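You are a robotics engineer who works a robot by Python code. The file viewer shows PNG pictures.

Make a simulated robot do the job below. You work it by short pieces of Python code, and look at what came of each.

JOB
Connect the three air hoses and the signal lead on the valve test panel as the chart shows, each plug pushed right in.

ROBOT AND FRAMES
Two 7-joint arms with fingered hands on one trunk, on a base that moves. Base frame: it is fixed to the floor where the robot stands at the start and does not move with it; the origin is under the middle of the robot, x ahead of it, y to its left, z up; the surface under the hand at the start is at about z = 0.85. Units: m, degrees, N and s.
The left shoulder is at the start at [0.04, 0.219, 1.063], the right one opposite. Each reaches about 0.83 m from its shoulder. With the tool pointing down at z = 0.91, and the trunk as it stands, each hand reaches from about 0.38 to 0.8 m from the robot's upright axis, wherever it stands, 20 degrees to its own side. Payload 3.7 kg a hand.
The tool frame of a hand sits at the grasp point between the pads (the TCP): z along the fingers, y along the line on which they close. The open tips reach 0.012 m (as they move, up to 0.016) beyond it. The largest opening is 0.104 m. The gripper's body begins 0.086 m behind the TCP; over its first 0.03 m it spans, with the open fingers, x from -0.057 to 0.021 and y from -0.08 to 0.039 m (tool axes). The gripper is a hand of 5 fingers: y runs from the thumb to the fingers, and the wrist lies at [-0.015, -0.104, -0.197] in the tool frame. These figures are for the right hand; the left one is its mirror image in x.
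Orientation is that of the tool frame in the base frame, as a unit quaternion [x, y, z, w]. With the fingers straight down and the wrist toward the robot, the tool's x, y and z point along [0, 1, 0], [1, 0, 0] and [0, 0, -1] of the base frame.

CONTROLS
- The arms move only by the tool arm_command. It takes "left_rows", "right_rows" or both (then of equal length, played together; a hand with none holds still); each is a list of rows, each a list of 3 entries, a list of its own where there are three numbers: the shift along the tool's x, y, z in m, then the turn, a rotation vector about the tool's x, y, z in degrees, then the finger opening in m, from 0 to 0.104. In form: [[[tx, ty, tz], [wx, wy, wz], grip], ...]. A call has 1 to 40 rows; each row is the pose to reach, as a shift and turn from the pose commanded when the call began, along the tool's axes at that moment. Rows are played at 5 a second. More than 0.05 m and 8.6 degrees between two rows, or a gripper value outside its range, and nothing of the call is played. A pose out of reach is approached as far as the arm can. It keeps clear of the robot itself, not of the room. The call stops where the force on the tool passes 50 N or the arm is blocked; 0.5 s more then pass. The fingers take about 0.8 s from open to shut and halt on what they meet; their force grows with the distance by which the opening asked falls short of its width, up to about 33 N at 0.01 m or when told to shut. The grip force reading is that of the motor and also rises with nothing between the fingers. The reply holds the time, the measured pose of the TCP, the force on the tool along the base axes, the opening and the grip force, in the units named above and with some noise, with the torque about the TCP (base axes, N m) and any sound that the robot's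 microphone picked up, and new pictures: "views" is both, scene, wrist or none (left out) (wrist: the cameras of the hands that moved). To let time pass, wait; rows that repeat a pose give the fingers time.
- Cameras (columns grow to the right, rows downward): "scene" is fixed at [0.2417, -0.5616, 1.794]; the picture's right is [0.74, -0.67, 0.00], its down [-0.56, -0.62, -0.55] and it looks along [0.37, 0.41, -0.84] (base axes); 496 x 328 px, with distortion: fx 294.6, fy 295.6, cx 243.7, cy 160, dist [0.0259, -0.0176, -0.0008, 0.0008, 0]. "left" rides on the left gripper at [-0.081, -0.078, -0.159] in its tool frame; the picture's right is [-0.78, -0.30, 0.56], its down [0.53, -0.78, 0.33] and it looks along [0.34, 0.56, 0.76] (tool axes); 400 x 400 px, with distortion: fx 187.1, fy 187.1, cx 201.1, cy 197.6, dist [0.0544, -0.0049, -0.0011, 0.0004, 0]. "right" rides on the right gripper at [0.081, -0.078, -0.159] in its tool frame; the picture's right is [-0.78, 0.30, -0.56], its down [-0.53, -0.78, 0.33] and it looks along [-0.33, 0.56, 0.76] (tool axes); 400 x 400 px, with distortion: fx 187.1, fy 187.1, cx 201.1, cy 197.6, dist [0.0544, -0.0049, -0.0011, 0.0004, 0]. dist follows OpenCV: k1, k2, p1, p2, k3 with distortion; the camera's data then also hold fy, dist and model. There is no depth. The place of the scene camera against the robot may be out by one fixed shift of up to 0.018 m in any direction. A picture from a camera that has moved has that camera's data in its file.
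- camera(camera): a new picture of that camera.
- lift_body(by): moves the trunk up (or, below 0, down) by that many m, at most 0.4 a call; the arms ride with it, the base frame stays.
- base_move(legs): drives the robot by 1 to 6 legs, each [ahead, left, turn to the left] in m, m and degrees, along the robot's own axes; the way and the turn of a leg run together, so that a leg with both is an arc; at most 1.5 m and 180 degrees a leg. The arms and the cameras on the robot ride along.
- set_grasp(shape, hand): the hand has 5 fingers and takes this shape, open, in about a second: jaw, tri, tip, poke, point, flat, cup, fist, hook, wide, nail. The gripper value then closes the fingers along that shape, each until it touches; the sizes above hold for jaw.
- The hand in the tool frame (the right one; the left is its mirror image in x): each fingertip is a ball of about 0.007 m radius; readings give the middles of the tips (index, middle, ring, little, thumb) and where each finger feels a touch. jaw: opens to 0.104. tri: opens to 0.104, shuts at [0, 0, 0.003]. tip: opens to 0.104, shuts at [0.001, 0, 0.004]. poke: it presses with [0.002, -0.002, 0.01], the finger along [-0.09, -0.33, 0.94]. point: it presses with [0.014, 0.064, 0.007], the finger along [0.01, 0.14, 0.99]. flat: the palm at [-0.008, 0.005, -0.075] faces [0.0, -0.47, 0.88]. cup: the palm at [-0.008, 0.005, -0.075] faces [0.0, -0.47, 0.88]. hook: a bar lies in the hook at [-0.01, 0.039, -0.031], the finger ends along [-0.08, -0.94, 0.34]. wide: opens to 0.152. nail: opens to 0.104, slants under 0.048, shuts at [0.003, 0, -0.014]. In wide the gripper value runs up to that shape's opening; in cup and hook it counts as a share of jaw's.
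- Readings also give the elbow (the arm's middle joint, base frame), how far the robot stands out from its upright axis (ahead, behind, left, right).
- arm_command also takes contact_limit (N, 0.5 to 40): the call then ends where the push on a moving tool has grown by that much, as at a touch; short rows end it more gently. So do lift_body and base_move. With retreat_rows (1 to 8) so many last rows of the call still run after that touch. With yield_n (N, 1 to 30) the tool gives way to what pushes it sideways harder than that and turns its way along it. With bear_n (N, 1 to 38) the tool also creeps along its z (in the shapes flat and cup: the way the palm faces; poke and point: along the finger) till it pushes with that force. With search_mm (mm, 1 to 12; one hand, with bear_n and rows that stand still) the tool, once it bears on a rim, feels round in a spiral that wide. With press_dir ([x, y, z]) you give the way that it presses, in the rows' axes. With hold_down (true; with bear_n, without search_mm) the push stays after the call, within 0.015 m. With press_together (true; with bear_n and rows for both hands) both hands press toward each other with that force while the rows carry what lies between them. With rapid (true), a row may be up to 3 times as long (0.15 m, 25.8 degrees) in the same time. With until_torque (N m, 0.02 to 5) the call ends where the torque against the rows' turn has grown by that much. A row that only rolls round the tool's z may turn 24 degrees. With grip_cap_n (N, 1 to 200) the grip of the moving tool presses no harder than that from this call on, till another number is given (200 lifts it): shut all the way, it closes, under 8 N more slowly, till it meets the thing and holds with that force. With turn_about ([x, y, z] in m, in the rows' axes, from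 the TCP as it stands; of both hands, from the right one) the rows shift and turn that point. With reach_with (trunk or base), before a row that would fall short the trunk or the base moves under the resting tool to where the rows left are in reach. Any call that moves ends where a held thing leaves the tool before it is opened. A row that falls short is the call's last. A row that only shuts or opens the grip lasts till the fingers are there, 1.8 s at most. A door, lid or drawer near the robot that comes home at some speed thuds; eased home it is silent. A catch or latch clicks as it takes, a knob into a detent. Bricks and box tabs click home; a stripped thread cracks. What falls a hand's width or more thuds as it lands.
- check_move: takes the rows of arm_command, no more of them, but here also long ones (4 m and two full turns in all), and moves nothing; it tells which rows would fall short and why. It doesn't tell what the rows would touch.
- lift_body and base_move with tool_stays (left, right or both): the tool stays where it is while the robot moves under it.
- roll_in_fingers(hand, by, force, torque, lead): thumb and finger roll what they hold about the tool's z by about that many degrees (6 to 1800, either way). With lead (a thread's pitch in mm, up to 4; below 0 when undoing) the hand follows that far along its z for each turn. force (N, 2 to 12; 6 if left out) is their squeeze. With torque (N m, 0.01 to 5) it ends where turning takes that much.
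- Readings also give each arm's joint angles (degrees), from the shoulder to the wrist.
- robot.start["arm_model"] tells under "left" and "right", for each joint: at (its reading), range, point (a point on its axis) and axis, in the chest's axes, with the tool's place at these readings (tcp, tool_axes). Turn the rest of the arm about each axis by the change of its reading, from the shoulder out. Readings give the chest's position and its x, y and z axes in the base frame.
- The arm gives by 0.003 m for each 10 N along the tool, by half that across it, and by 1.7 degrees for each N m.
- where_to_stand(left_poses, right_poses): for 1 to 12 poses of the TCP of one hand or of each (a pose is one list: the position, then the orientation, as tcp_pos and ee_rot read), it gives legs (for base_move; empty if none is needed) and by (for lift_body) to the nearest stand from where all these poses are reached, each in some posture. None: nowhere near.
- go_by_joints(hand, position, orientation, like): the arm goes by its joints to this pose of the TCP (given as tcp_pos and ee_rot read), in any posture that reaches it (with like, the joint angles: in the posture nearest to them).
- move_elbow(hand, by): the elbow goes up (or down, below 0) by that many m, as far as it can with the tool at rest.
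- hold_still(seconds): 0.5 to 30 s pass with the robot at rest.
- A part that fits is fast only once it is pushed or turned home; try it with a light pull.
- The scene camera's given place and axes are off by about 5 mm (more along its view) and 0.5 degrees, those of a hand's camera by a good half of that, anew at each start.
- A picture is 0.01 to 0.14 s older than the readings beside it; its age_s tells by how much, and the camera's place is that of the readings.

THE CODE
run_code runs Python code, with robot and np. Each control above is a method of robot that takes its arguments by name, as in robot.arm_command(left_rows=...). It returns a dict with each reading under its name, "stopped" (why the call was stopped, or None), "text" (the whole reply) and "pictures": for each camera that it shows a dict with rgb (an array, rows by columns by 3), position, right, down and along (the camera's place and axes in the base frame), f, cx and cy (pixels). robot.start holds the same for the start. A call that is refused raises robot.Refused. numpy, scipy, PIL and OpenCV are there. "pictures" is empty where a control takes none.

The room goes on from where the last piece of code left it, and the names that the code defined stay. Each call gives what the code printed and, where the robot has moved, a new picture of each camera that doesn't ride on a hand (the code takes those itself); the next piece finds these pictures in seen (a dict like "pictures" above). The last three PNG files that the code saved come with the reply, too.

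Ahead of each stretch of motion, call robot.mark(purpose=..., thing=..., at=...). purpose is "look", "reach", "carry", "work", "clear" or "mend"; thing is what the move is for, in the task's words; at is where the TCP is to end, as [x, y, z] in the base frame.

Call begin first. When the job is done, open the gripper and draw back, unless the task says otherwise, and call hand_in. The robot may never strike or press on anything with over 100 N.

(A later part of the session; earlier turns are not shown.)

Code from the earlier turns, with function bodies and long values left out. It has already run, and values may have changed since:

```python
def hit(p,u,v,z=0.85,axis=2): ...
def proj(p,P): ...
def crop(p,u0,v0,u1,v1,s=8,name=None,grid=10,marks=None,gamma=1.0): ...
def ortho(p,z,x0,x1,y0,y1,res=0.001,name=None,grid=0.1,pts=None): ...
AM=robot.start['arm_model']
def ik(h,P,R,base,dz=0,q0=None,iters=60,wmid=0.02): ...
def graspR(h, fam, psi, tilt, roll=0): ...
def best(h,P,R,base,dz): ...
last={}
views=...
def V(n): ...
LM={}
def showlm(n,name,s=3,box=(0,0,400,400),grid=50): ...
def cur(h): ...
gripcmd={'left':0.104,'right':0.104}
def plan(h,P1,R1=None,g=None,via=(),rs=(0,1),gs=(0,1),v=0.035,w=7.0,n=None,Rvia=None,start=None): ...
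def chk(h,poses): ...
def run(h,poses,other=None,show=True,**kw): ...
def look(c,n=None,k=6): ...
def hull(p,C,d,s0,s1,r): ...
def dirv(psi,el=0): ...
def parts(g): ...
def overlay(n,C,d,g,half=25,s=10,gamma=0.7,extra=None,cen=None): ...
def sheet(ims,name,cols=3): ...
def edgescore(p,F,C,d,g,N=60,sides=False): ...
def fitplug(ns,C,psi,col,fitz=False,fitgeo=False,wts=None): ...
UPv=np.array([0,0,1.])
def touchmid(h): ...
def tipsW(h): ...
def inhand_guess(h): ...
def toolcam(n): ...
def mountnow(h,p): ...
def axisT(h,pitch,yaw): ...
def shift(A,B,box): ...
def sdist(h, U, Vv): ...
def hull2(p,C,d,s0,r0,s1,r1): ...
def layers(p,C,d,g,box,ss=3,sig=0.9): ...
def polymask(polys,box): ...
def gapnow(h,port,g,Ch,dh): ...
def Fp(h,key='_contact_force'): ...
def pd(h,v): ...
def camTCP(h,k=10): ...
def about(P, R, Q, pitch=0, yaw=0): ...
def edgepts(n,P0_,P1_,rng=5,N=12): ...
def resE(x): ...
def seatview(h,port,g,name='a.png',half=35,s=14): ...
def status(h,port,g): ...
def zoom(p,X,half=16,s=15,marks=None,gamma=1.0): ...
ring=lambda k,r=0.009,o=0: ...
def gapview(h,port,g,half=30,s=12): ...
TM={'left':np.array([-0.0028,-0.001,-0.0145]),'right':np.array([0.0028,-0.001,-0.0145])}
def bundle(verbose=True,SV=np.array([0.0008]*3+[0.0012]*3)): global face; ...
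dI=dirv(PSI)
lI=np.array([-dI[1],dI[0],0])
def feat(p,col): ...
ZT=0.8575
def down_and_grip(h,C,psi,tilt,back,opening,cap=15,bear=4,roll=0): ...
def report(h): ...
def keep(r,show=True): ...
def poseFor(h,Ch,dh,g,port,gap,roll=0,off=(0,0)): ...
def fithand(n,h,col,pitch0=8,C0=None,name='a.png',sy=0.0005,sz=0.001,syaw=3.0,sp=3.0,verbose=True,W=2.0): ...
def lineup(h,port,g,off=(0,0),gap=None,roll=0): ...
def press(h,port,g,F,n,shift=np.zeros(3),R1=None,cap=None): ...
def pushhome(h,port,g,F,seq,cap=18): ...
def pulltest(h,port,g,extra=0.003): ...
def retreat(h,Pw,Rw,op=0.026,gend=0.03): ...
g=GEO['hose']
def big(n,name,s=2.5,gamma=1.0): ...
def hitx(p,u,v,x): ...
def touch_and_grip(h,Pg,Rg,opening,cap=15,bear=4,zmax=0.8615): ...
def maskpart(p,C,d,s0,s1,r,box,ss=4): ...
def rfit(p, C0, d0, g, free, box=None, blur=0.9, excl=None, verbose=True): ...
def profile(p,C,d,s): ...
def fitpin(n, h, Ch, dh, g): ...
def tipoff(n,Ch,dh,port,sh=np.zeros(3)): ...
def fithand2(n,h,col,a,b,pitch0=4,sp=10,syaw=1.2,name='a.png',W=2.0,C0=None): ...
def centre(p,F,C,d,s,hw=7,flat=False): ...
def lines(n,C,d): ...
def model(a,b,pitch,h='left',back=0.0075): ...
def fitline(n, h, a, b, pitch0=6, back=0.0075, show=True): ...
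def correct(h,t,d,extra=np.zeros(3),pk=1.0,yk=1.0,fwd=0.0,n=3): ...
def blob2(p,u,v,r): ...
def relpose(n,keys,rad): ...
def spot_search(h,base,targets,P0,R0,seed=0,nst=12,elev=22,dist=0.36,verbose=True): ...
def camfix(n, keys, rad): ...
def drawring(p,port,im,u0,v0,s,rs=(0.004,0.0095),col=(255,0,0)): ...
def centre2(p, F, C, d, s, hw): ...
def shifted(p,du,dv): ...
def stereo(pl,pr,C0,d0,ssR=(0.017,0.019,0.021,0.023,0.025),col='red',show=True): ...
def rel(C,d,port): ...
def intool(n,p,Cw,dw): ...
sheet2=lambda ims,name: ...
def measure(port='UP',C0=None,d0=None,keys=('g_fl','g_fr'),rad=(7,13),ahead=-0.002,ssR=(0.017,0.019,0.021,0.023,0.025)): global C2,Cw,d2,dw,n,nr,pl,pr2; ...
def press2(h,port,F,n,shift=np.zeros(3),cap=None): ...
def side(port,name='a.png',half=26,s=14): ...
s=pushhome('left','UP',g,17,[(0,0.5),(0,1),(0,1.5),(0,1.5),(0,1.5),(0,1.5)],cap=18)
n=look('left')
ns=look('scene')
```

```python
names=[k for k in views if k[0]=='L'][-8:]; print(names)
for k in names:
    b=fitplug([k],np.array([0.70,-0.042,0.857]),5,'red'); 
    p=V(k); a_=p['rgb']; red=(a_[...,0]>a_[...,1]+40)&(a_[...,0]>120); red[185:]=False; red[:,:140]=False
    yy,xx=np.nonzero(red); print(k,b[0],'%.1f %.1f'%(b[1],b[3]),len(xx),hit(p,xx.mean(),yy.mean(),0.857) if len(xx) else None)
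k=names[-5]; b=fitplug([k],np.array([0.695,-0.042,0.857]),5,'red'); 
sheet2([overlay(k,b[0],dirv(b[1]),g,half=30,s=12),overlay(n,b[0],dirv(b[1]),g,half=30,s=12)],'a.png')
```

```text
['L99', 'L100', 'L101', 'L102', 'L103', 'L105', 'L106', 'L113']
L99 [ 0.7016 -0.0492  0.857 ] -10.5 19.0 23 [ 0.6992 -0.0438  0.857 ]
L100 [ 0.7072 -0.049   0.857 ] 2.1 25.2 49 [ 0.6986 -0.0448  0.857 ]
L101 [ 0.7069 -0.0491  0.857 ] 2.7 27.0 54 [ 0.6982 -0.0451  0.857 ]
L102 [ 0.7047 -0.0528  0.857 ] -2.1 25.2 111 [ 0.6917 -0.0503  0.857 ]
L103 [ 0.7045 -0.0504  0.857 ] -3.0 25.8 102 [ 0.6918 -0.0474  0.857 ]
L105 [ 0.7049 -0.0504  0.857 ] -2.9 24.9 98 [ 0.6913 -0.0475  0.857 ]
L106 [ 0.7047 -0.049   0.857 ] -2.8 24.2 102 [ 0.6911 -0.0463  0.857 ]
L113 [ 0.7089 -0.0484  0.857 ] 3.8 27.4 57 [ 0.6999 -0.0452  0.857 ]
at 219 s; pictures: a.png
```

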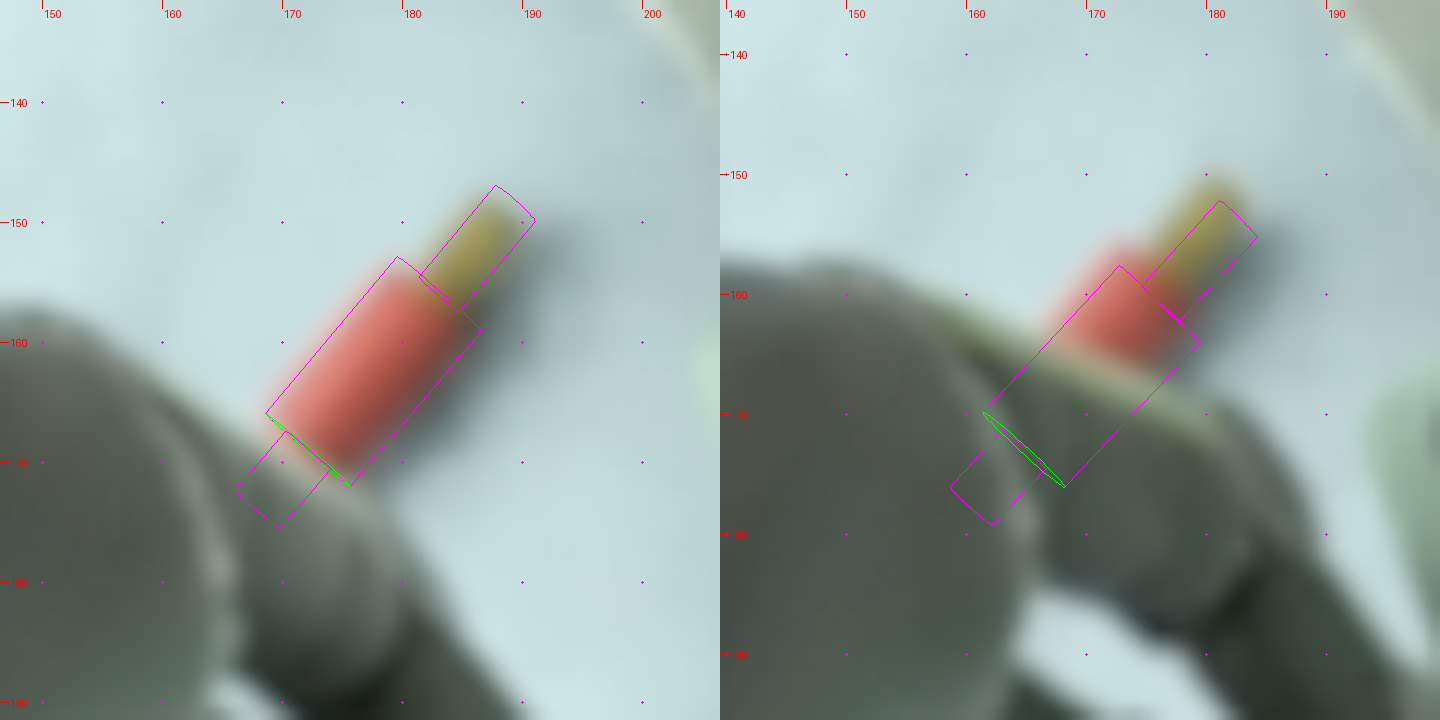

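```python
c=np.array([0.6915,-0.047,0.857]); psi=0.0
Rg=graspR('left','I',psi,8); Pg=np.array([c[0],c[1],ZT])-0.007*dirv(psi)-Rg@TM['left']
P,R=cur('left'); P1=P+dI*0.002; gripcmd['left']=0.026
Pa=Pg+[0,0,0.03]
poses=[(P1,R,0.026)]+plan('left',Pa,Rg,0.026,via=[P+UPv*0.06-dI*0.03,Pa+UPv*0.07-dI*0.01],v=0.03,w=6,rs=(0.15,0.9),start=(P1,R))
chk('left',poses)
robot.mark(purpose='reach',thing='red hose, second plug',at=[float(x) for x in Pg])
r=run('left',poses,show=False); report('left')
n=look('left'); b=fitplug([n],c,psi,'red'); print(b[0],b[1],b[3])
overlay(n,b[0],dirv(b[1]),g,half=50,s=8,extra=tipsW('left')).save('a.png'); big(n,'b.png',2)
nr=look('right'); crop(V(nr),0,0,120,120,7,'c.png',grid=20,gamma=0.8)
```

```text
10 rows: every row is in reach
left fingertips at the last pose, as now bent (base frame): [[0.683, -0.035, 0.887], [0.662, -0.047, 0.929], [0.645, -0.049, 0.933], [0.632, -0.051, 0.936], [0.684, -0.057, 0.889]]
left tcp [0.6772, -0.0443, 0.8712] F [-0.4 -0.1  1.1] w 0.0267 gf 0.0 touch None tips [-0.0025, 0.0204, -0.0136] [-0.0033, -0.0207, -0.0146] q [82.1, 28.7, -100.0, 78.3, 61.1, -103.7, 152.0] stop None []
[ 0.6953 -0.0498  0.857 ] 17.95684282672714 37.38900198986832
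at 222 s; pictures: scene, a.png, b.png, c.png
```

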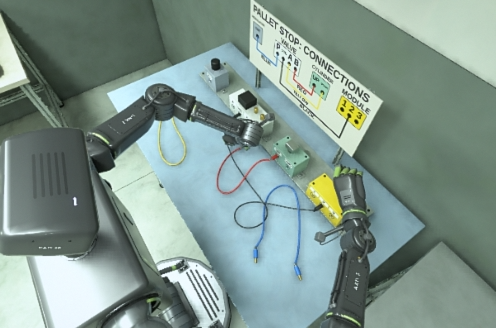

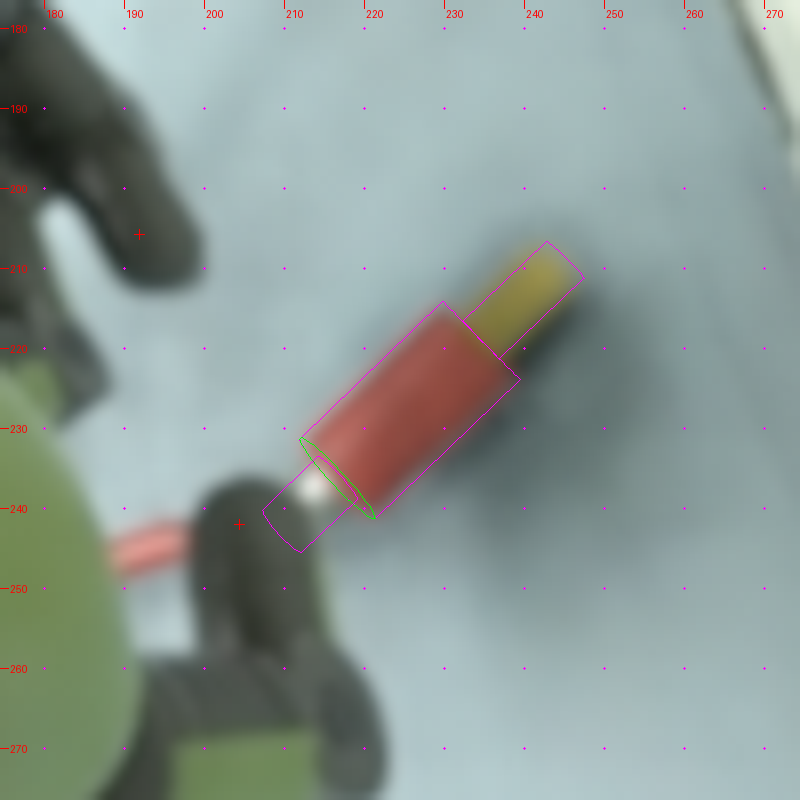

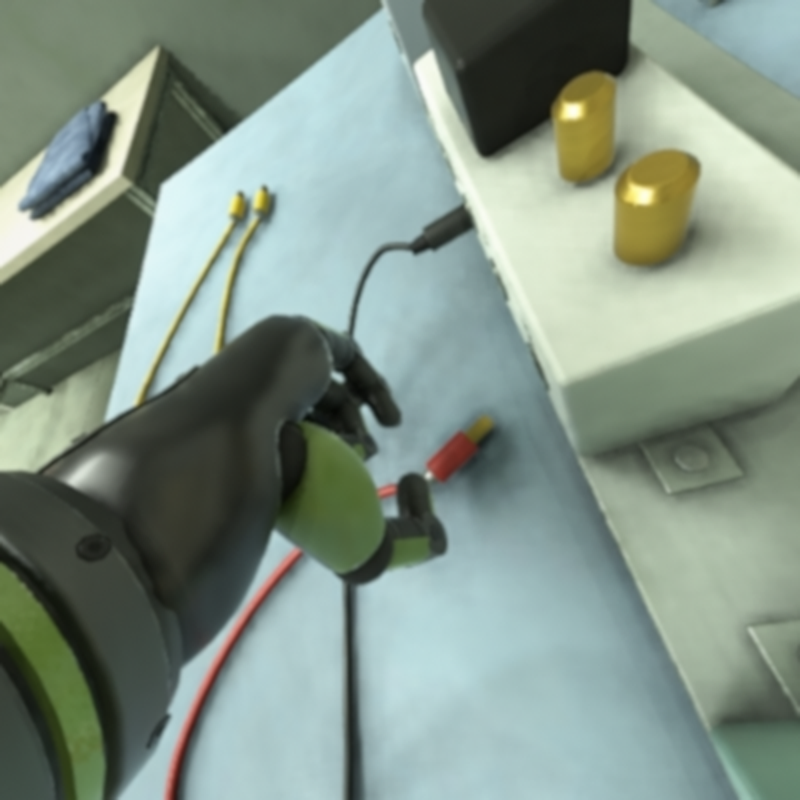

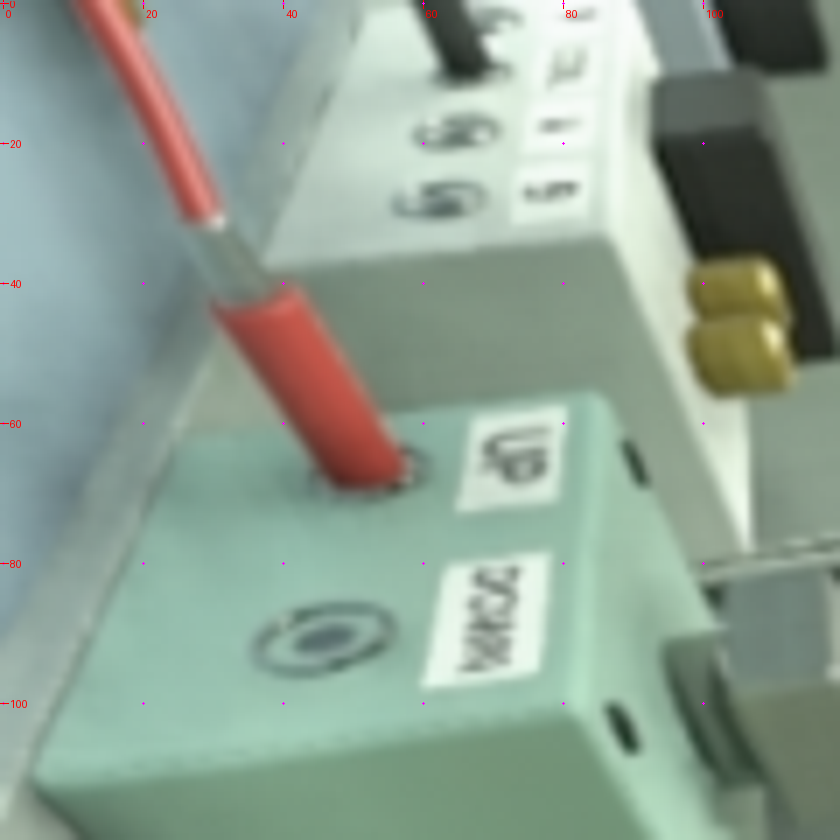

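```python
c=b[0].copy()
for psi in [17,14,11]:
    Rg=graspR('left','I',psi,8); Pg=np.array([c[0],c[1],ZT])-0.007*dirv(18)-Rg@TM['left']
    chk('left',plan('left',Pg+[0,0,0.012],Rg,0.026,v=0.015,w=5)+[(Pg-[0,0,0.004],Rg,0.026)])
    q,e,m,pts=ik('left',Pg,Rg,(0.0968,-0.22,-8.0),0.118,last['left_joint angles']); print(np.round(q),e,m,np.round(pts[3],3),np.round(pts[5],3))
print(AM['left']['range'])
```

```text
7 rows: every row is in reach
left fingertips at the last pose, as now bent (base frame): [[0.683, -0.033, 0.854], [0.676, -0.06, 0.886], [0.66, -0.068, 0.891], [0.649, -0.074, 0.896], [0.696, -0.072, 0.855]]
[  78.   18.  -98.   57.   65. -105.  158.] 2.551943056500883e-16 9.705114659011784 [0.475 0.032 1.117] [ 0.678 -0.164  1.036]
6 rows: every row is in reach
left fingertips at the last pose, as now bent (base frame): [[0.684, -0.033, 0.854], [0.676, -0.06, 0.886], [0.659, -0.067, 0.891], [0.648, -0.072, 0.896], [0.695, -0.072, 0.855]]
[  78.   20.  -98.   60.   64. -105.  156.] 2.5822003079622204e-16 10.057098915729611 [0.474 0.038 1.116] [ 0.672 -0.163  1.036]
6 rows: every row is in reach
left fingertips at the last pose, as now bent (base frame): [[0.686, -0.032, 0.854], [0.676, -0.059, 0.886], [0.659, -0.065, 0.891], [0.647, -0.069, 0.896], [0.694, -0.072, 0.855]]
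[  78.   21.  -97.   62.   62. -105.  155.] 3.058933173237532e-16 10.41039844255981 [0.473 0.044 1.115] [ 0.666 -0.162  1.036]
[[-66.0, 170.0], [-23.0, 147.0], [-147.0, 147.0], [2.0, 144.0], [-164.0, 164.0], [-115.0, 115.0], [-172.0, 172.0]]
at 222 s; pictures: scene
```

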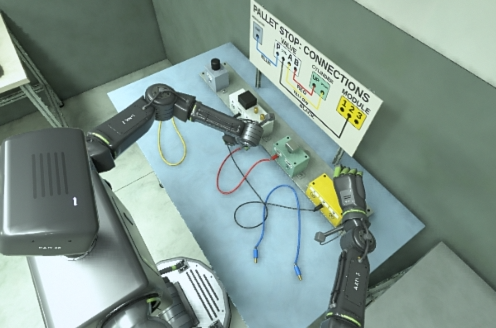

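```python
psi=15.5
Rg=graspR('left','I',psi,9); Pg=np.array([c[0],c[1],ZT])-0.0065*dirv(18)-Rg@TM['left']
P,R=cur('left')
run('left',plan('left',Pg+[0,0,0.009],Rg,0.026,v=0.012,w=5,via=[np.r_[Pg[:2],P[2]-0.006]],rs=(0,0.8)),show=False)
n=look('left'); b=fitplug([n],c,18,'red'); P,R=cur('left'); print(b[0],b[1],b[3],'in tool',R.T@(b[0]-P),tipsW('left'))
Pg=np.array([b[0][0],b[0][1],ZT])-0.0065*dirv(b[1])-Rg@TM['left']
if np.linalg.norm(b[0]-c)<0.004:
    ok=touch_and_grip('left',Pg,Rg,0.026); print(ok); report('left')
n=look('left'); overlay(n,b[0],dirv(b[1]),g,half=40,s=10,extra=tipsW('left')).save('a.png')
```

```text
[ 0.6939 -0.0472  0.857 ] 19.026166160182935 30.132144354317322 in tool [-0.0065  0.0047 -0.0018] [array([ 0.6841, -0.0337,  0.868 ]), array([ 0.6958, -0.0731,  0.8691])]
stopped tips [array([ 0.6823, -0.0272,  0.8559]), array([ 0.693 , -0.0673,  0.8575])] touch [None, None, None, None, [0.0027, -0.0234, -0.0077]]
shut w 0.0086 gf 15.4 touch [[-0.0034, 0.0079, -0.0139], None, None, None, [-0.0015, -0.0078, -0.0147]] tips [-0.003, 0.0096, -0.0143] [-0.0025, -0.0127, -0.0159]
True
left tcp [0.6877, -0.047, 0.8425] F [-1.   0.2  2.9] w 0.0086 gf 15.4 touch [[-0.0034, 0.0079, -0.0139], None, None, None, [-0.0015, -0.0078, -0.0147]] tips [-0.003, 0.0096, -0.0143] [-0.0025, -0.0127, -0.0159] q [77.3, 21.4, -96.9, 62.1, 62.6, -105.3, 159.1] stop None []
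at 228 s; pictures: scene, a.png
```

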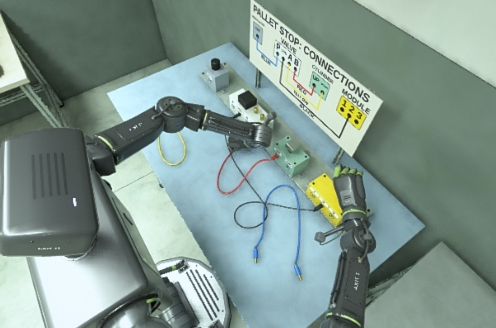

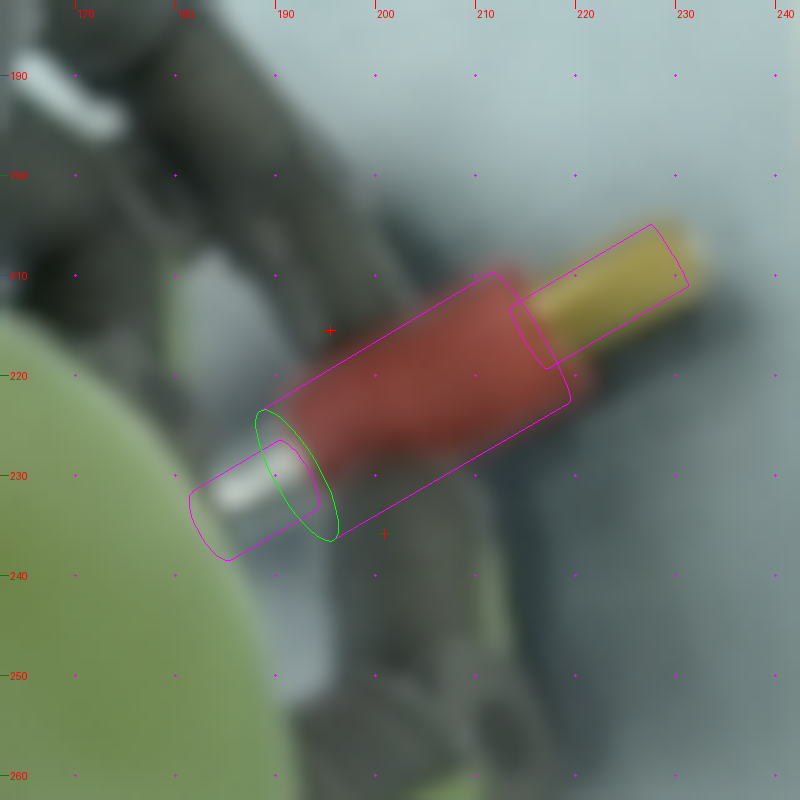

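```python
Ch=np.array([-0.0108,-0.001,-0.012]); dh=axisT('left',9,0)
Pp,Rp=poseFor('left',Ch,dh,g,'B',0.021)
robot.mark(purpose='carry',thing='red hose, plug for valve B',at=[float(x) for x in poseFor('left',Ch,dh,g,'B',0)[0]])
P,R=cur('left')
poses=plan('left',Pp,Rp,0.0,via=[P+UPv*0.035,Pp-dI*0.02+UPv*0.002],v=0.012,w=4,rs=(0.15,0.9))
print(len(poses)); r=run('left',poses,show=False); report('left')
n=look('left'); showlm(n,'b.png'); nr=look('right',k=10)
crop(V(nr),20,0,100,80,10,'a.png',grid=10,gamma=0.8,marks=proj(V(nr),np.array([LM['B'],LM['A'],LM['UP'],LM['DOWN']])))
print(LM.keys())
```

```text
10
left tcp [0.7059, -0.042, 0.8827] F [ 0.2  0.4 -0.4] w 0.008 gf 15.3 touch [[-0.0037, 0.0055, -0.0142], None, None, None, [-0.0022, -0.0089, -0.016]] tips [-0.003, 0.0096, -0.0143] [-0.0016, -0.0127, -0.016] q [84.0, 29.4, -100.5, 76.8, 57.7, -99.0, 142.6] stop None []
dict_keys(['A', 'B', 'COIL', 'DOWN', 'M1', 'M2', 'UP', 'c1', 'c3', 'cC', 'cP', 'g_bl', 'g_br', 'g_fl', 'g_fr', 'p_br', 'p_fr', 'y_bl', 'y_br', 'y_fl', 'y_fr', 'P', 'M3', 'OUT'])
at 231 s; pictures: scene, b.png, a.png
```

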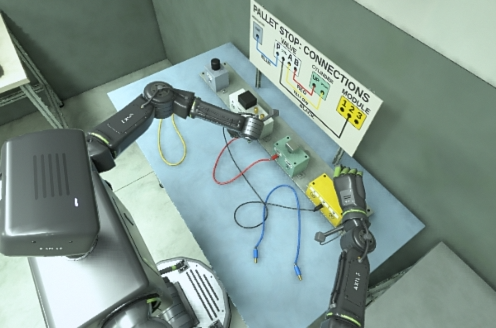

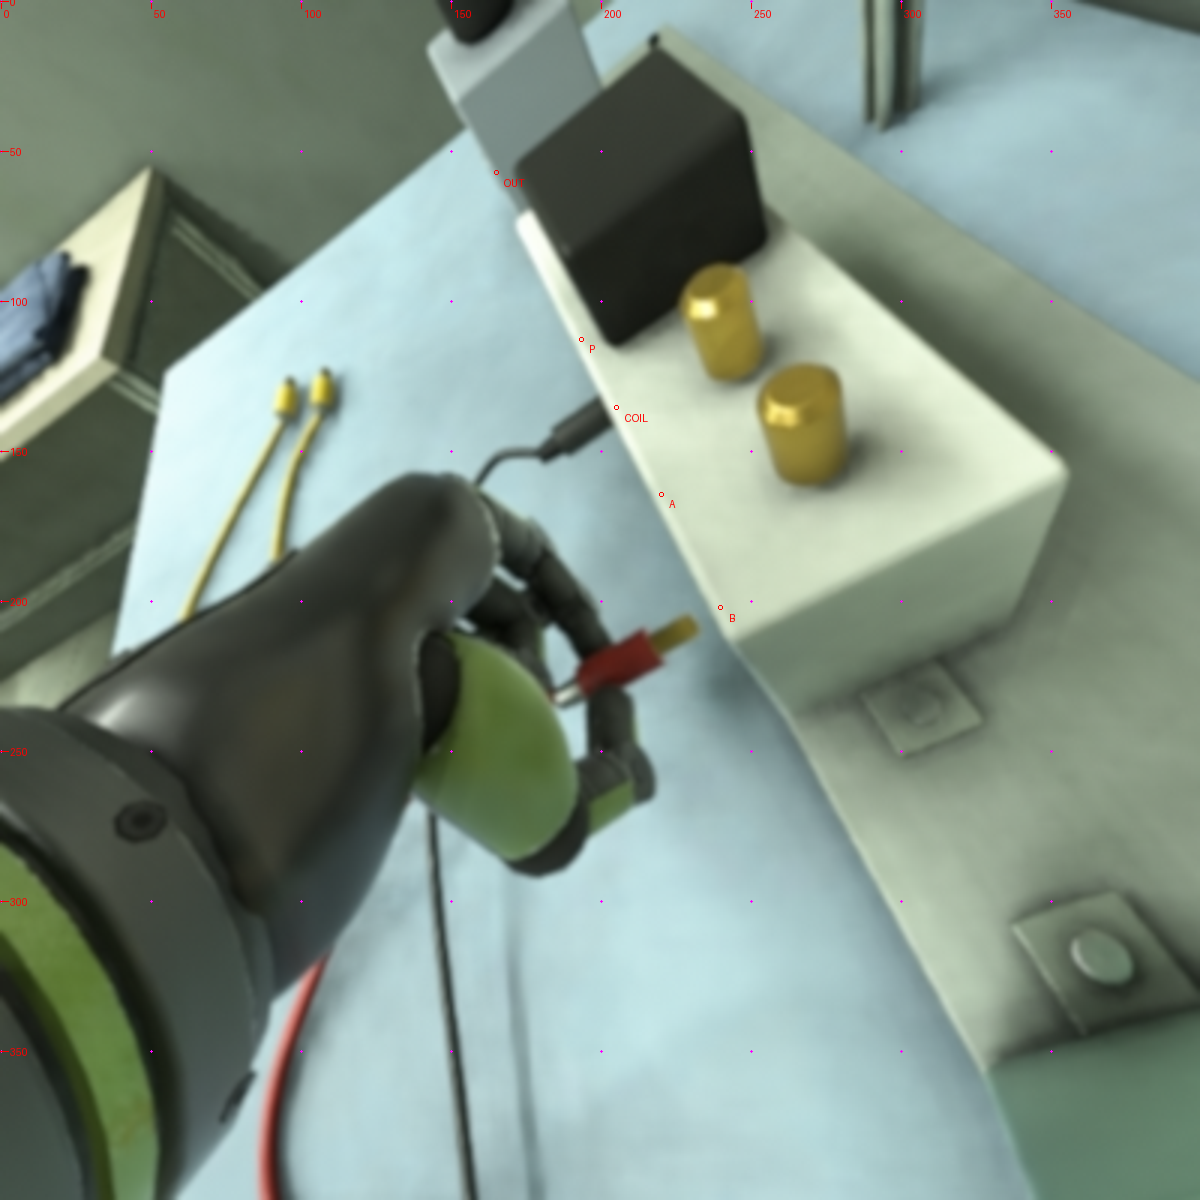

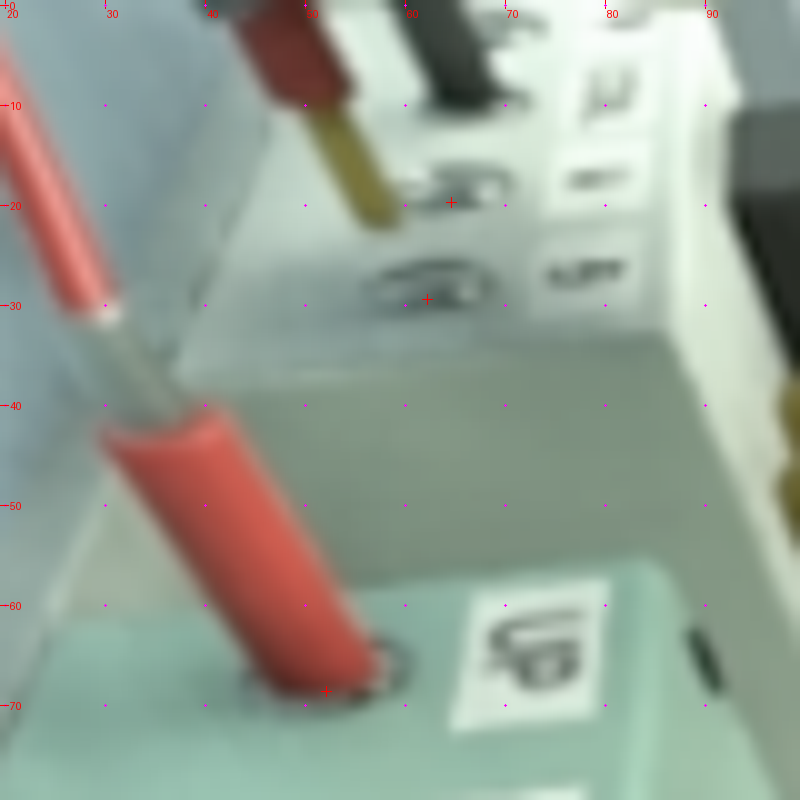

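```python
def viewshift(n,sh):
    p=dict(V(n)); p['position']=np.array(p['position'])-sh; return p
def axisoff(p,port,ss=(0.008,0.012,0.016,0.02),ch=1,hw=8):
    F=p['rgb'][...,ch].astype(float); o=[centre(p,F,LM[port],dI,-s,hw)[:2] for s in ss]; print(port,'axis off px',np.round(np.array(o),2).tolist()); return np.mean([x[0] for x in o])
for k,sh_ in [('L101',[0.0012,0.0002,0.0011]),('L106',[0.0005,0.0009,0.0004])]:
    axisoff(viewshift(k,np.array(sh_)),'COIL',ss=(0.012,0.016,0.02),hw=6)
pl=viewshift(n,np.array([0.0007,0.0004,0.0005])); axisoff(pl,'COIL')
pr=camfix(nr,['g_fl','g_fr','g_br','M1','y_fl','y_bl'],[3.5,4,3.5,6,5,4])
im=crop(pr,40,0,80,40,18,None,grid=10,gamma=0.8); im2=im.copy()
for k in ['A','B']: drawring(pr,k,im,40,0,18)
sheet2([im,im2],'b.png')
```

```text
COIL axis off px [[0.27, 9.09], [0.24, 9.02], [0.23, 9.08]]
COIL axis off px [[0.34, 9.1], [0.32, 9.12], [0.32, 9.1]]
COIL axis off px [[0.39, 11.26], [0.26, 11.36], [0.15, 11.25], [0.1, 11.31]]
camfix [-0.    0.72  0.19  3.59 -0.36  0.28] res [ 0.23 -0.14  0.58 -0.2  -1.17 -0.21  0.45  0.33  0.5  -0.08 -1.08  0.26]
at 231 s; pictures: b.png
```

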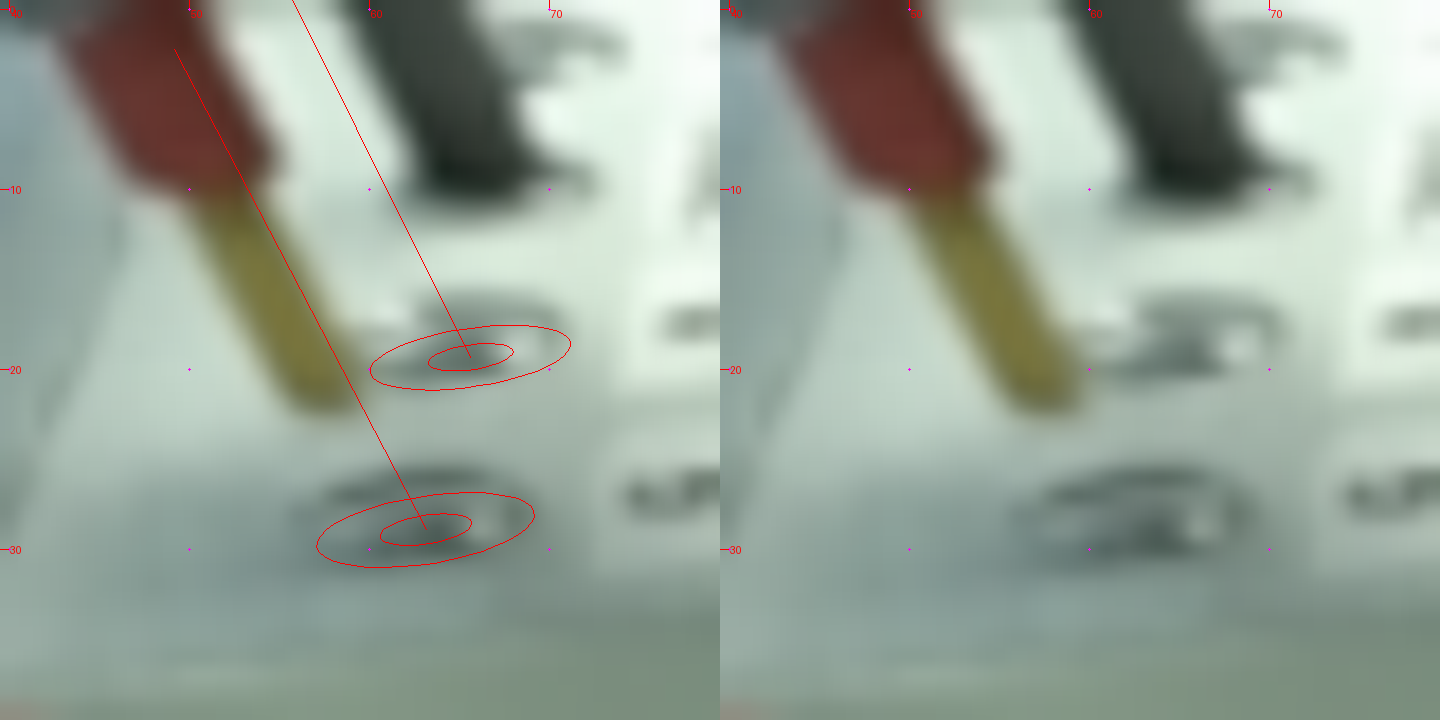

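```python
axisoff(pr,'COIL',ss=(0.003,0.005,0.007),hw=6); axisoff(pr,'UP',ss=(0.012,0.016,0.02),hw=9,ch=2)
pr2=shifted(pr,-0.45,-0.5)
Cw,dw=stereo(pl,pr2,LM['B']-dI*0.035-UPv*0.001,dI); t=rel(Cw,dw,'B'); C2,d2=intool(n,pl,Cw,dw)
sheet2([overlay(pl,Cw,dw,g,half=32,s=11,gamma=0.6,extra=[LM['B']]),overlay(pr2,Cw,dw,g,half=22,s=16,gamma=0.7,extra=[LM['B']],cen=proj(pr2,LM['B']-dI*0.01)[0])],'a.png')
```

```text
COIL axis off px [[-0.65, 7.13], [-0.58, 6.83], [-0.41, 6.77]]
UP axis off px [[-0.87, 10.8], [-0.81, 10.79], [-0.79, 10.92]]
  R s17 off -0.72 w 3.8  R s19 off -0.69 w 3.9  R s21 off -0.70 w 3.8  R s23 off -0.65 w 3.8  R s25 off -0.49 w 3.9
  nL 7 res [ 0.5 -0.9 -0.5 -0.3  0.4  0.4  0.3 -0.  -0.1 -0.3 -0.2  0.5]
tip: ahead -7.0 left -0.4 up -1.8; axis yaw 0.6 pitch up 1.1
in hand C [-0.0123 -0.0002 -0.011 ] pitch 7.9 yaw 1.0 tip [-0.0401  0.0003 -0.0072]
at 231 s; pictures: a.png
```

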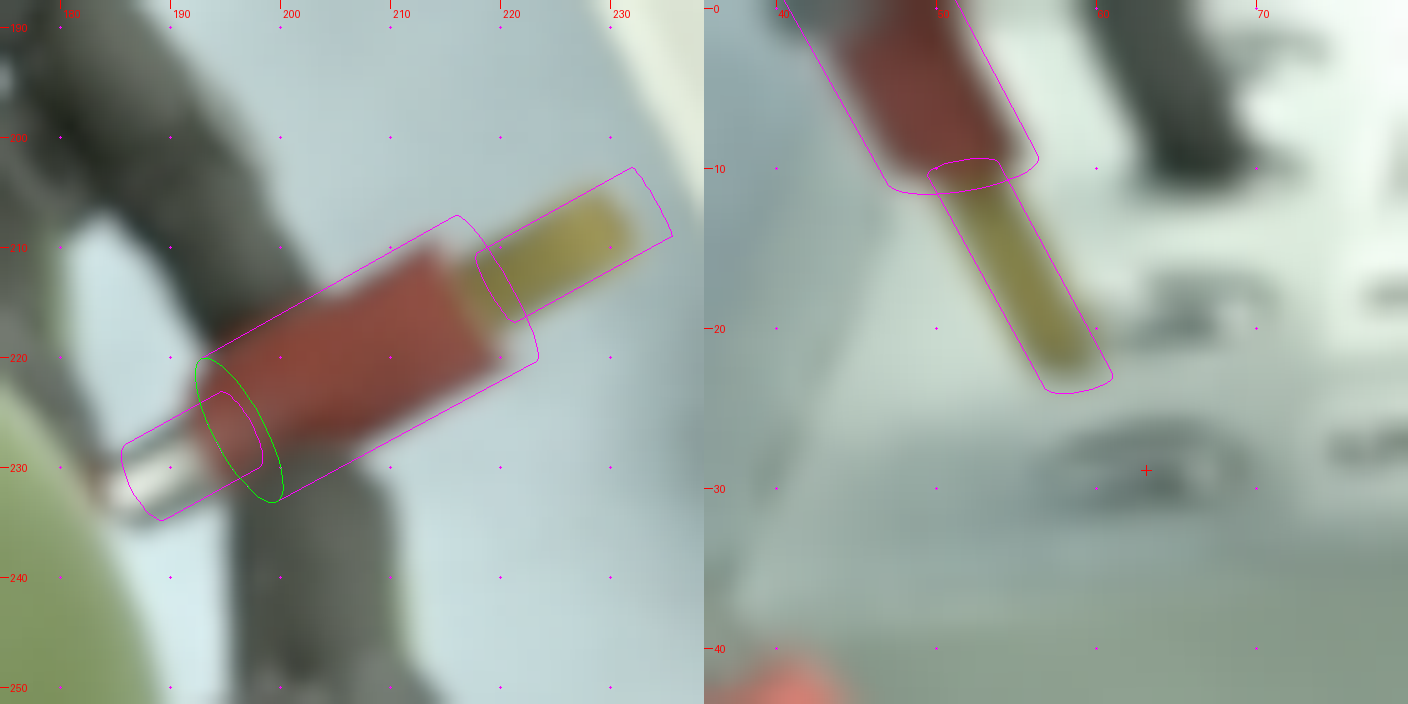

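```python
Ch,dh=C2-d2*0.002,d2
robot.mark(purpose='work',thing='red hose plug into valve B',at=[float(x) for x in poseFor('left',Ch,dh,g,'B',0)[0]])
P,R=cur('left'); D=UPv*0.0013+lI*0.0002
rows=[(P+D+dI*s,R,0.0) for s in [0.002,0.004,0.0055]+[0.0055]*6]
r=run('left',rows,bear_n=6,press_dir=pd('left',dI),show=False); print(gapnow('left','B',g,Ch,dh),Fp('left','_mean force')); report('left')
side('B',half=26)
```

```text
gap 8.2 mm, pin tip left 1.5 up -1.3 [-2.8 -0.1 -0.1]
left tcp [0.7213, -0.0437, 0.8846] F [-4.8 -0.6 -0.4] w 0.0079 gf 14.1 touch [[-0.0041, 0.006, -0.0137], None, None, None, [-0.0023, -0.0082, -0.0162]] tips [-0.003, 0.0096, -0.0143] [-0.0016, -0.0127, -0.016] q [83.9, 27.3, -100.0, 71.8, 57.5, -97.9, 139.8] stop None []
at 233 s; pictures: scene, a.png
```

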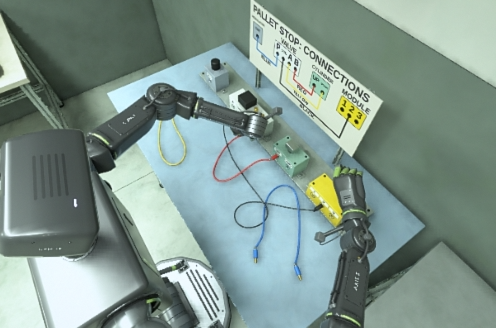

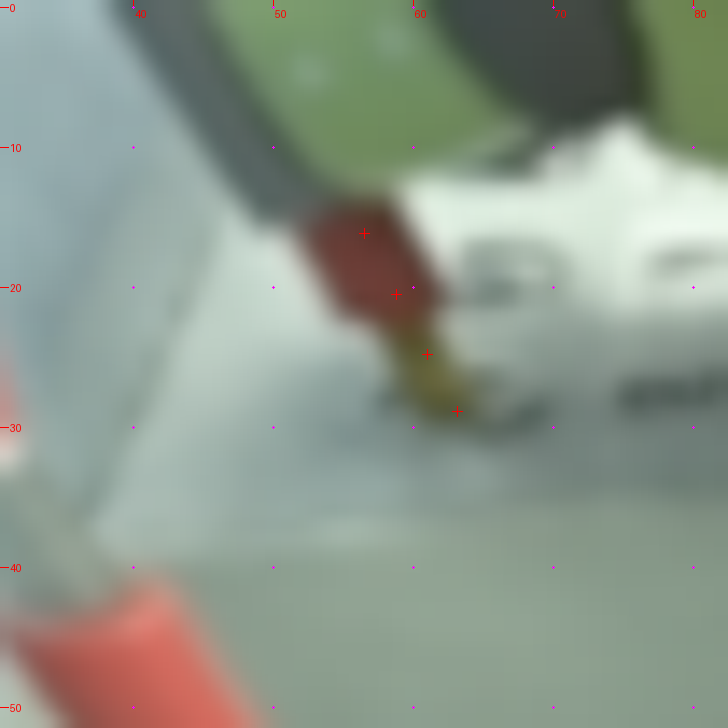

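```python
s=press2('left','B',13,9,cap=18); print(s)
if not s:
    s=pushhome('left','B',g,17,[(0,0.4),(0,0.8),(0,1.2),(0,1.2),(0,1.2),(0,1.2)],cap=18); print(s)
side('B',half=30,s=12)
```

```text
press 13 : gap 2.5 mm, pin tip left 0.9 up -1.6 mean [-7.4 -0.3 -0.2] T [-0.01, -0.2, 0.0]
left tcp [0.7269, -0.0451, 0.8843] F [-11.   -0.1  -0.8] w 0.008 gf 18.5 touch [[-0.0033, 0.0064, -0.0135], None, None, None, [-0.0019, -0.0077, -0.0158]] tips [-0.003, 0.0096, -0.0143] [-0.0016, -0.0127, -0.016] q [83.7, 26.1, -99.9, 69.0, 57.4, -97.2, 138.4] stop None []
False
push 17 : gap -1.9 mm, pin tip left 2.9 up -0.9 mean [-12.    0.3   0.3] T [-0.04, -0.26, 0.01]
left tcp [0.7315, -0.0446, 0.8849] F [-14.8   0.6   2.2] w 0.0081 gf 18.4 touch [[-0.0033, 0.006, -0.0144], None, None, None, [-0.0008, -0.0088, -0.0159]] tips [-0.003, 0.0096, -0.0143] [-0.0007, -0.0131, -0.0161] q [83.4, 24.8, -99.5, 66.2, 57.5, -97.3, 138.3] stop None ['heard: snap']
True
at 237 s; pictures: scene, a.png
```

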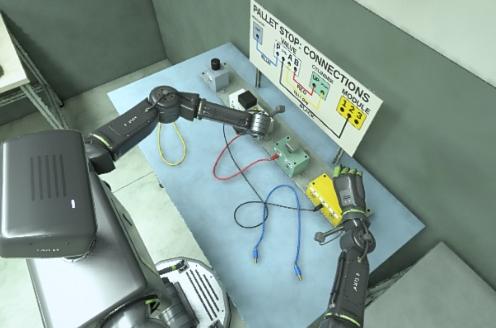

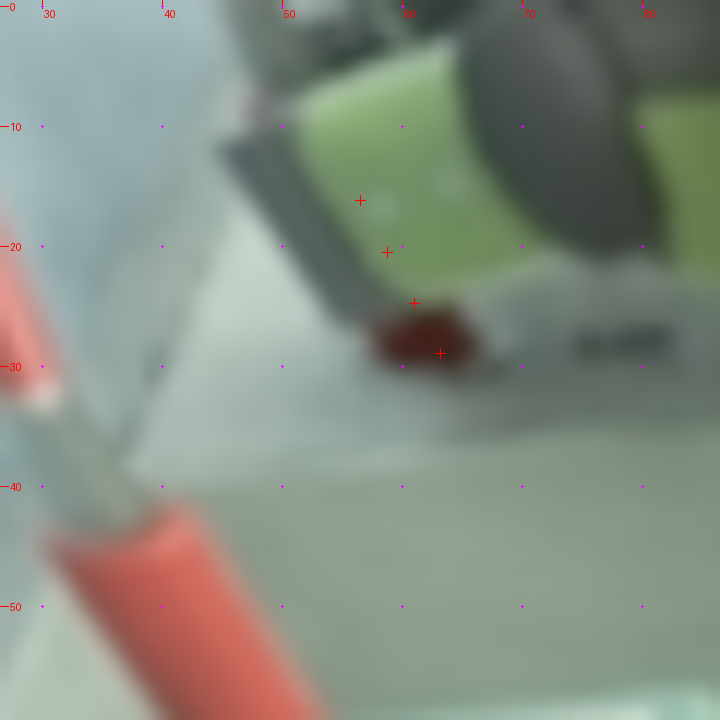

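```python
pulltest('left','B',g,extra=0.002); side('B',half=30,s=12)
ns=look('scene',k=10); ortho(V(ns),0.857,0.38,0.88,-0.05,0.6,0.0007,'b.png',0.05)
n=look('left')
for C0 in [(0.612,0.315),(0.58,0.34)]:
    for vs in [[ns],[n],[ns,n,'L99']]:
        b=fitplug(vs,np.array([*C0,0.857]),72,'yellow'); print(vs,b[0],'%.1f %.1f'%(b[1],b[3]))
```

```text
pull: moved back 2.9 mm F [ 4.5  1.9 -0.5] mean [ 3.8  2.3 -0.2]
left tcp [0.7284, -0.0457, 0.8858] F [ 4.5  1.9 -0.5] w 0.0079 gf 18.0 touch [[-0.0039, 0.006, -0.0143], None, None, None, [-0.0039, -0.0081, -0.016]] tips [-0.0031, 0.01, -0.0132] [-0.0046, -0.0131, -0.0158] q [83.5, 26.2, -99.1, 69.4, 57.2, -98.1, 139.8] stop None []
['S124'] [0.6123 0.3187 0.857 ] 13.8 1.1
['L125'] [0.6157 0.3057 0.857 ] 74.4 20.9
['S124', 'L125', 'L99'] [0.6135 0.3074 0.857 ] 86.2 38.8
['S124'] [0.5889 0.346  0.857 ] 60.4 0.5
['L125'] [0.5802 0.3354 0.857 ] 75.3 22.5
['S124', 'L125', 'L99'] [0.5796 0.333  0.857 ] 75.3 39.9
at 238 s; pictures: scene, a.png, b.png
```

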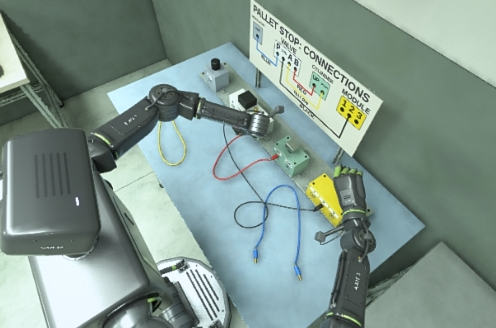

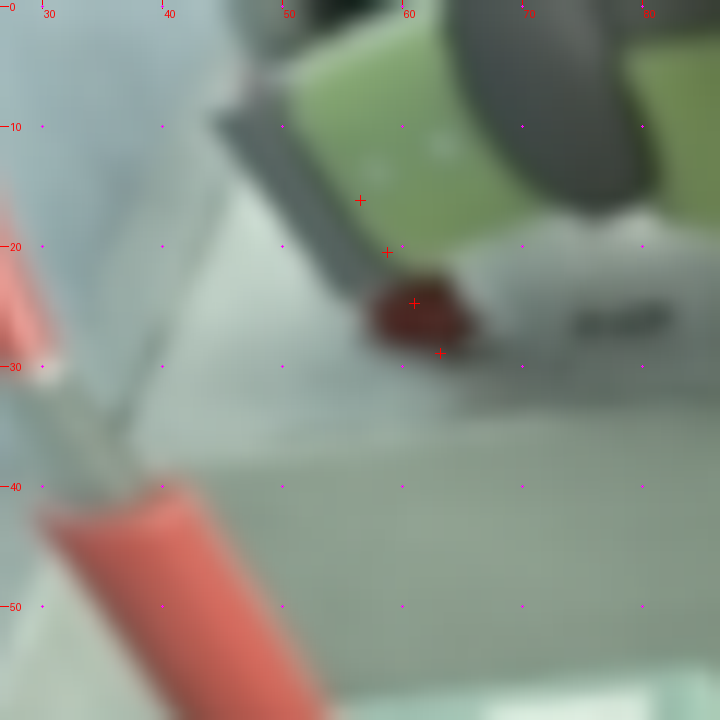

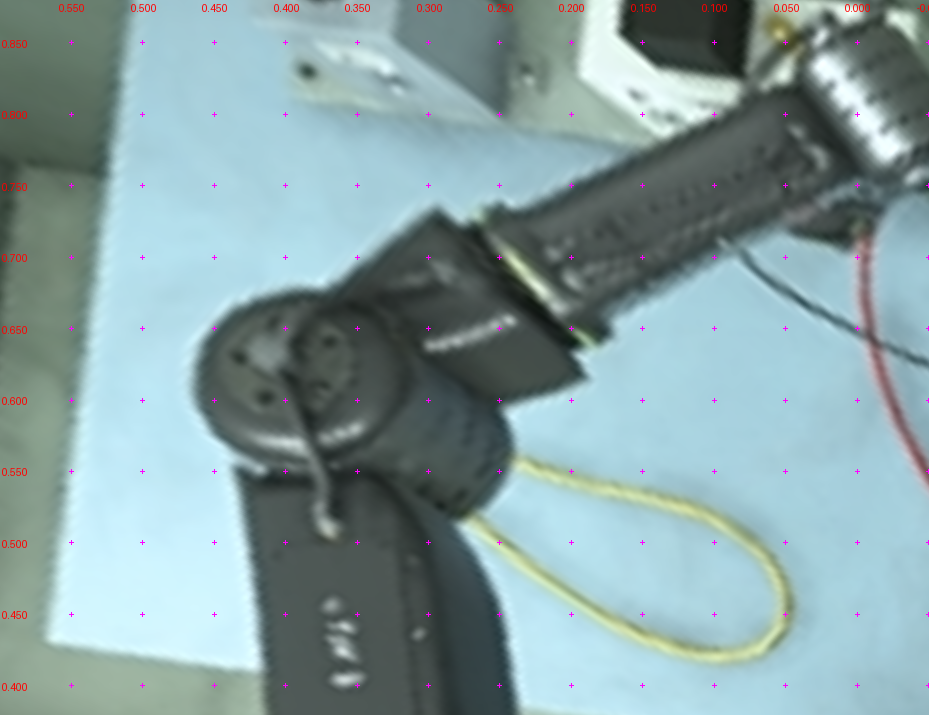

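```python
ChR=np.array([0.0108,-0.001,-0.0115]); dhR=axisT('right',8,0)
def standx(by): return 0.1175+0.14*(by+0.0876)-0.002
cy=np.array([0.580,0.335,0.857])
for by in [0.0,0.1,0.2,0.23,0.26,0.29]:
    B_=(standx(by),by,-7.9); s='base y %.2f: '%by
    for port in ['A','DOWN']:
        for gap in [0.03,0.0]:
            P,R=poseFor('right',ChR,dhR,g,port,gap); q,e,m,_=best('right',P,R,B_,0.118); s+=' %s%.2f e%.3f m%.0f'%(port,gap,e,m)
    for psi in [65,75,85]:
        R=graspR('right','I',psi,9); P=cy-R@TM['right']; q,e,m,_=best('right',P,R,B_,0.118); s+=' pick%d e%.3f m%.0f'%(psi,e,m)
    print(s)
# knob top from two views
def ray(p,u,v):
    a=hit(p,u,v,0.85); d=a-np.array(p['position']); return np.array(p['position']),d/np.linalg.norm(d)
def tri(rs):
    A=sum(np.eye(3)-np.outer(d,d) for o,d in rs); b=sum((np.eye(3)-np.outer(d,d))@o for o,d in rs); x=np.linalg.solve(A,b)
    return x,[np.linalg.norm(np.cross(x-o,d)) for o,d in rs]
print('knob',tri([ray(V('L84'),85/2.5,252/2.5),ray(V(ns),646/3,183/3)]))
```

```text
base y 0.00:  A0.03 e0.145 m0 A0.00 e0.238 m0 DOWN0.03 e0.000 m20 DOWN0.00 e0.000 m21 pick65 e0.488 m0 pick75 e0.439 m0 pick85 e0.393 m0
base y 0.10:  A0.03 e0.000 m9 A0.00 e0.044 m0 DOWN0.03 e0.000 m23 DOWN0.00 e0.000 m24 pick65 e0.199 m0 pick75 e0.141 m0 pick85 e0.084 m0
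base y 0.20:  A0.03 e0.000 m19 A0.00 e0.000 m19 DOWN0.03 e0.000 m26 DOWN0.00 e0.000 m28 pick65 e0.000 m8 pick75 e0.000 m11 pick85 e0.000 m15
base y 0.23:  A0.03 e0.000 m20 A0.00 e0.000 m20 DOWN0.03 e0.000 m28 DOWN0.00 e0.000 m30 pick65 e0.000 m13 pick75 e0.000 m17 pick85 e0.000 m20
base y 0.26:  A0.03 e0.000 m20 A0.00 e0.000 m21 DOWN0.03 e0.000 m30 DOWN0.00 e0.000 m32 pick65 e0.000 m13 pick75 e0.000 m19 pick85 e0.000 m26
base y 0.29:  A0.03 e0.000 m21 A0.00 e0.000 m22 DOWN0.03 e0.000 m32 DOWN0.00 e0.000 m35 pick65 e0.000 m17 pick75 e0.000 m22 pick85 e0.000 m26
Traceback (most recent call last):
  File "code2", line 18, in hit
    d=ray(p,u,v); o=np.array(p['position']); return o+d*(z-o[axis])/d[axis]
  File "code132", line 14, in ray
    a=hit(p,u,v,0.85); d=a-np.array(p['position']); return np.array(p['position']),d/np.linalg.norm(d)
  File "code2", line 18, in hit
    d=ray(p,u,v); o=np.array(p['position']); return o+d*(z-o[axis])/d[axis]
  File "code132", line 14, in ray
    a=hit(p,u,v,0.85); d=a-np.array(p['position']); return np.array(p['position']),d/np.linalg.norm(d)
RecursionError: maximum recursion depth exceeded
at 238 s; pictures: none, as the robot has not moved
```

```python
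import linecache,re
def findsrc(name):
    for i in range(1,132):
        L=linecache.getlines('code%d'%i)
        for j,l in enumerate(L):
            if l.startswith('def %s('%name):
                k=j+1
                while k<len(L) and (L[k].startswith(' ') or not L[k].strip()): k+=1
                yield i,''.join(L[j:k])
for nm in ['ray','tri','model','side','rel','centre','lines','measure','correct','profile','big']:
    ss_=list(findsrc(nm)); print(nm,[i for i,_ in ss_])
    if nm in('ray','tri') and ss_: print(ss_[-1][1]); exec(ss_[-1][1])
def tri2(rs):
    rs=[(np.array(p['position']),ray(p,u,v)/np.linalg.norm(ray(p,u,v))) for p,u,v in rs]
    A=sum(np.eye(3)-np.outer(d,d) for o,d in rs); b=sum((np.eye(3)-np.outer(d,d))@o for o,d in rs); x=np.linalg.solve(A,b)
    return x,[np.linalg.norm(np.cross(x-o,d)) for o,d in rs]
print('knob',tri2([(V('L84'),85/2.5,252/2.5),(V(ns),646/3,183/3)]))
```

```text
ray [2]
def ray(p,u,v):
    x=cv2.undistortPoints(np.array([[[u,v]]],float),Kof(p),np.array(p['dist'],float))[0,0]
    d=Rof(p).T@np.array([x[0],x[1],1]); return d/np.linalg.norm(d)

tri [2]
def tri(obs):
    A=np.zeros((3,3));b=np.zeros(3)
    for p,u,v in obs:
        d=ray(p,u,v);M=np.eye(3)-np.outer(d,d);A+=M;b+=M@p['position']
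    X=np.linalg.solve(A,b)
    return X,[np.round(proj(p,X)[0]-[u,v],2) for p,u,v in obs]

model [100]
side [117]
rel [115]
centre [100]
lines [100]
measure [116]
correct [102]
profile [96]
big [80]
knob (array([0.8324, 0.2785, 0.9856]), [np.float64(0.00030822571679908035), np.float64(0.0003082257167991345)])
at 238 s; pictures: none, as the robot has not moved
```

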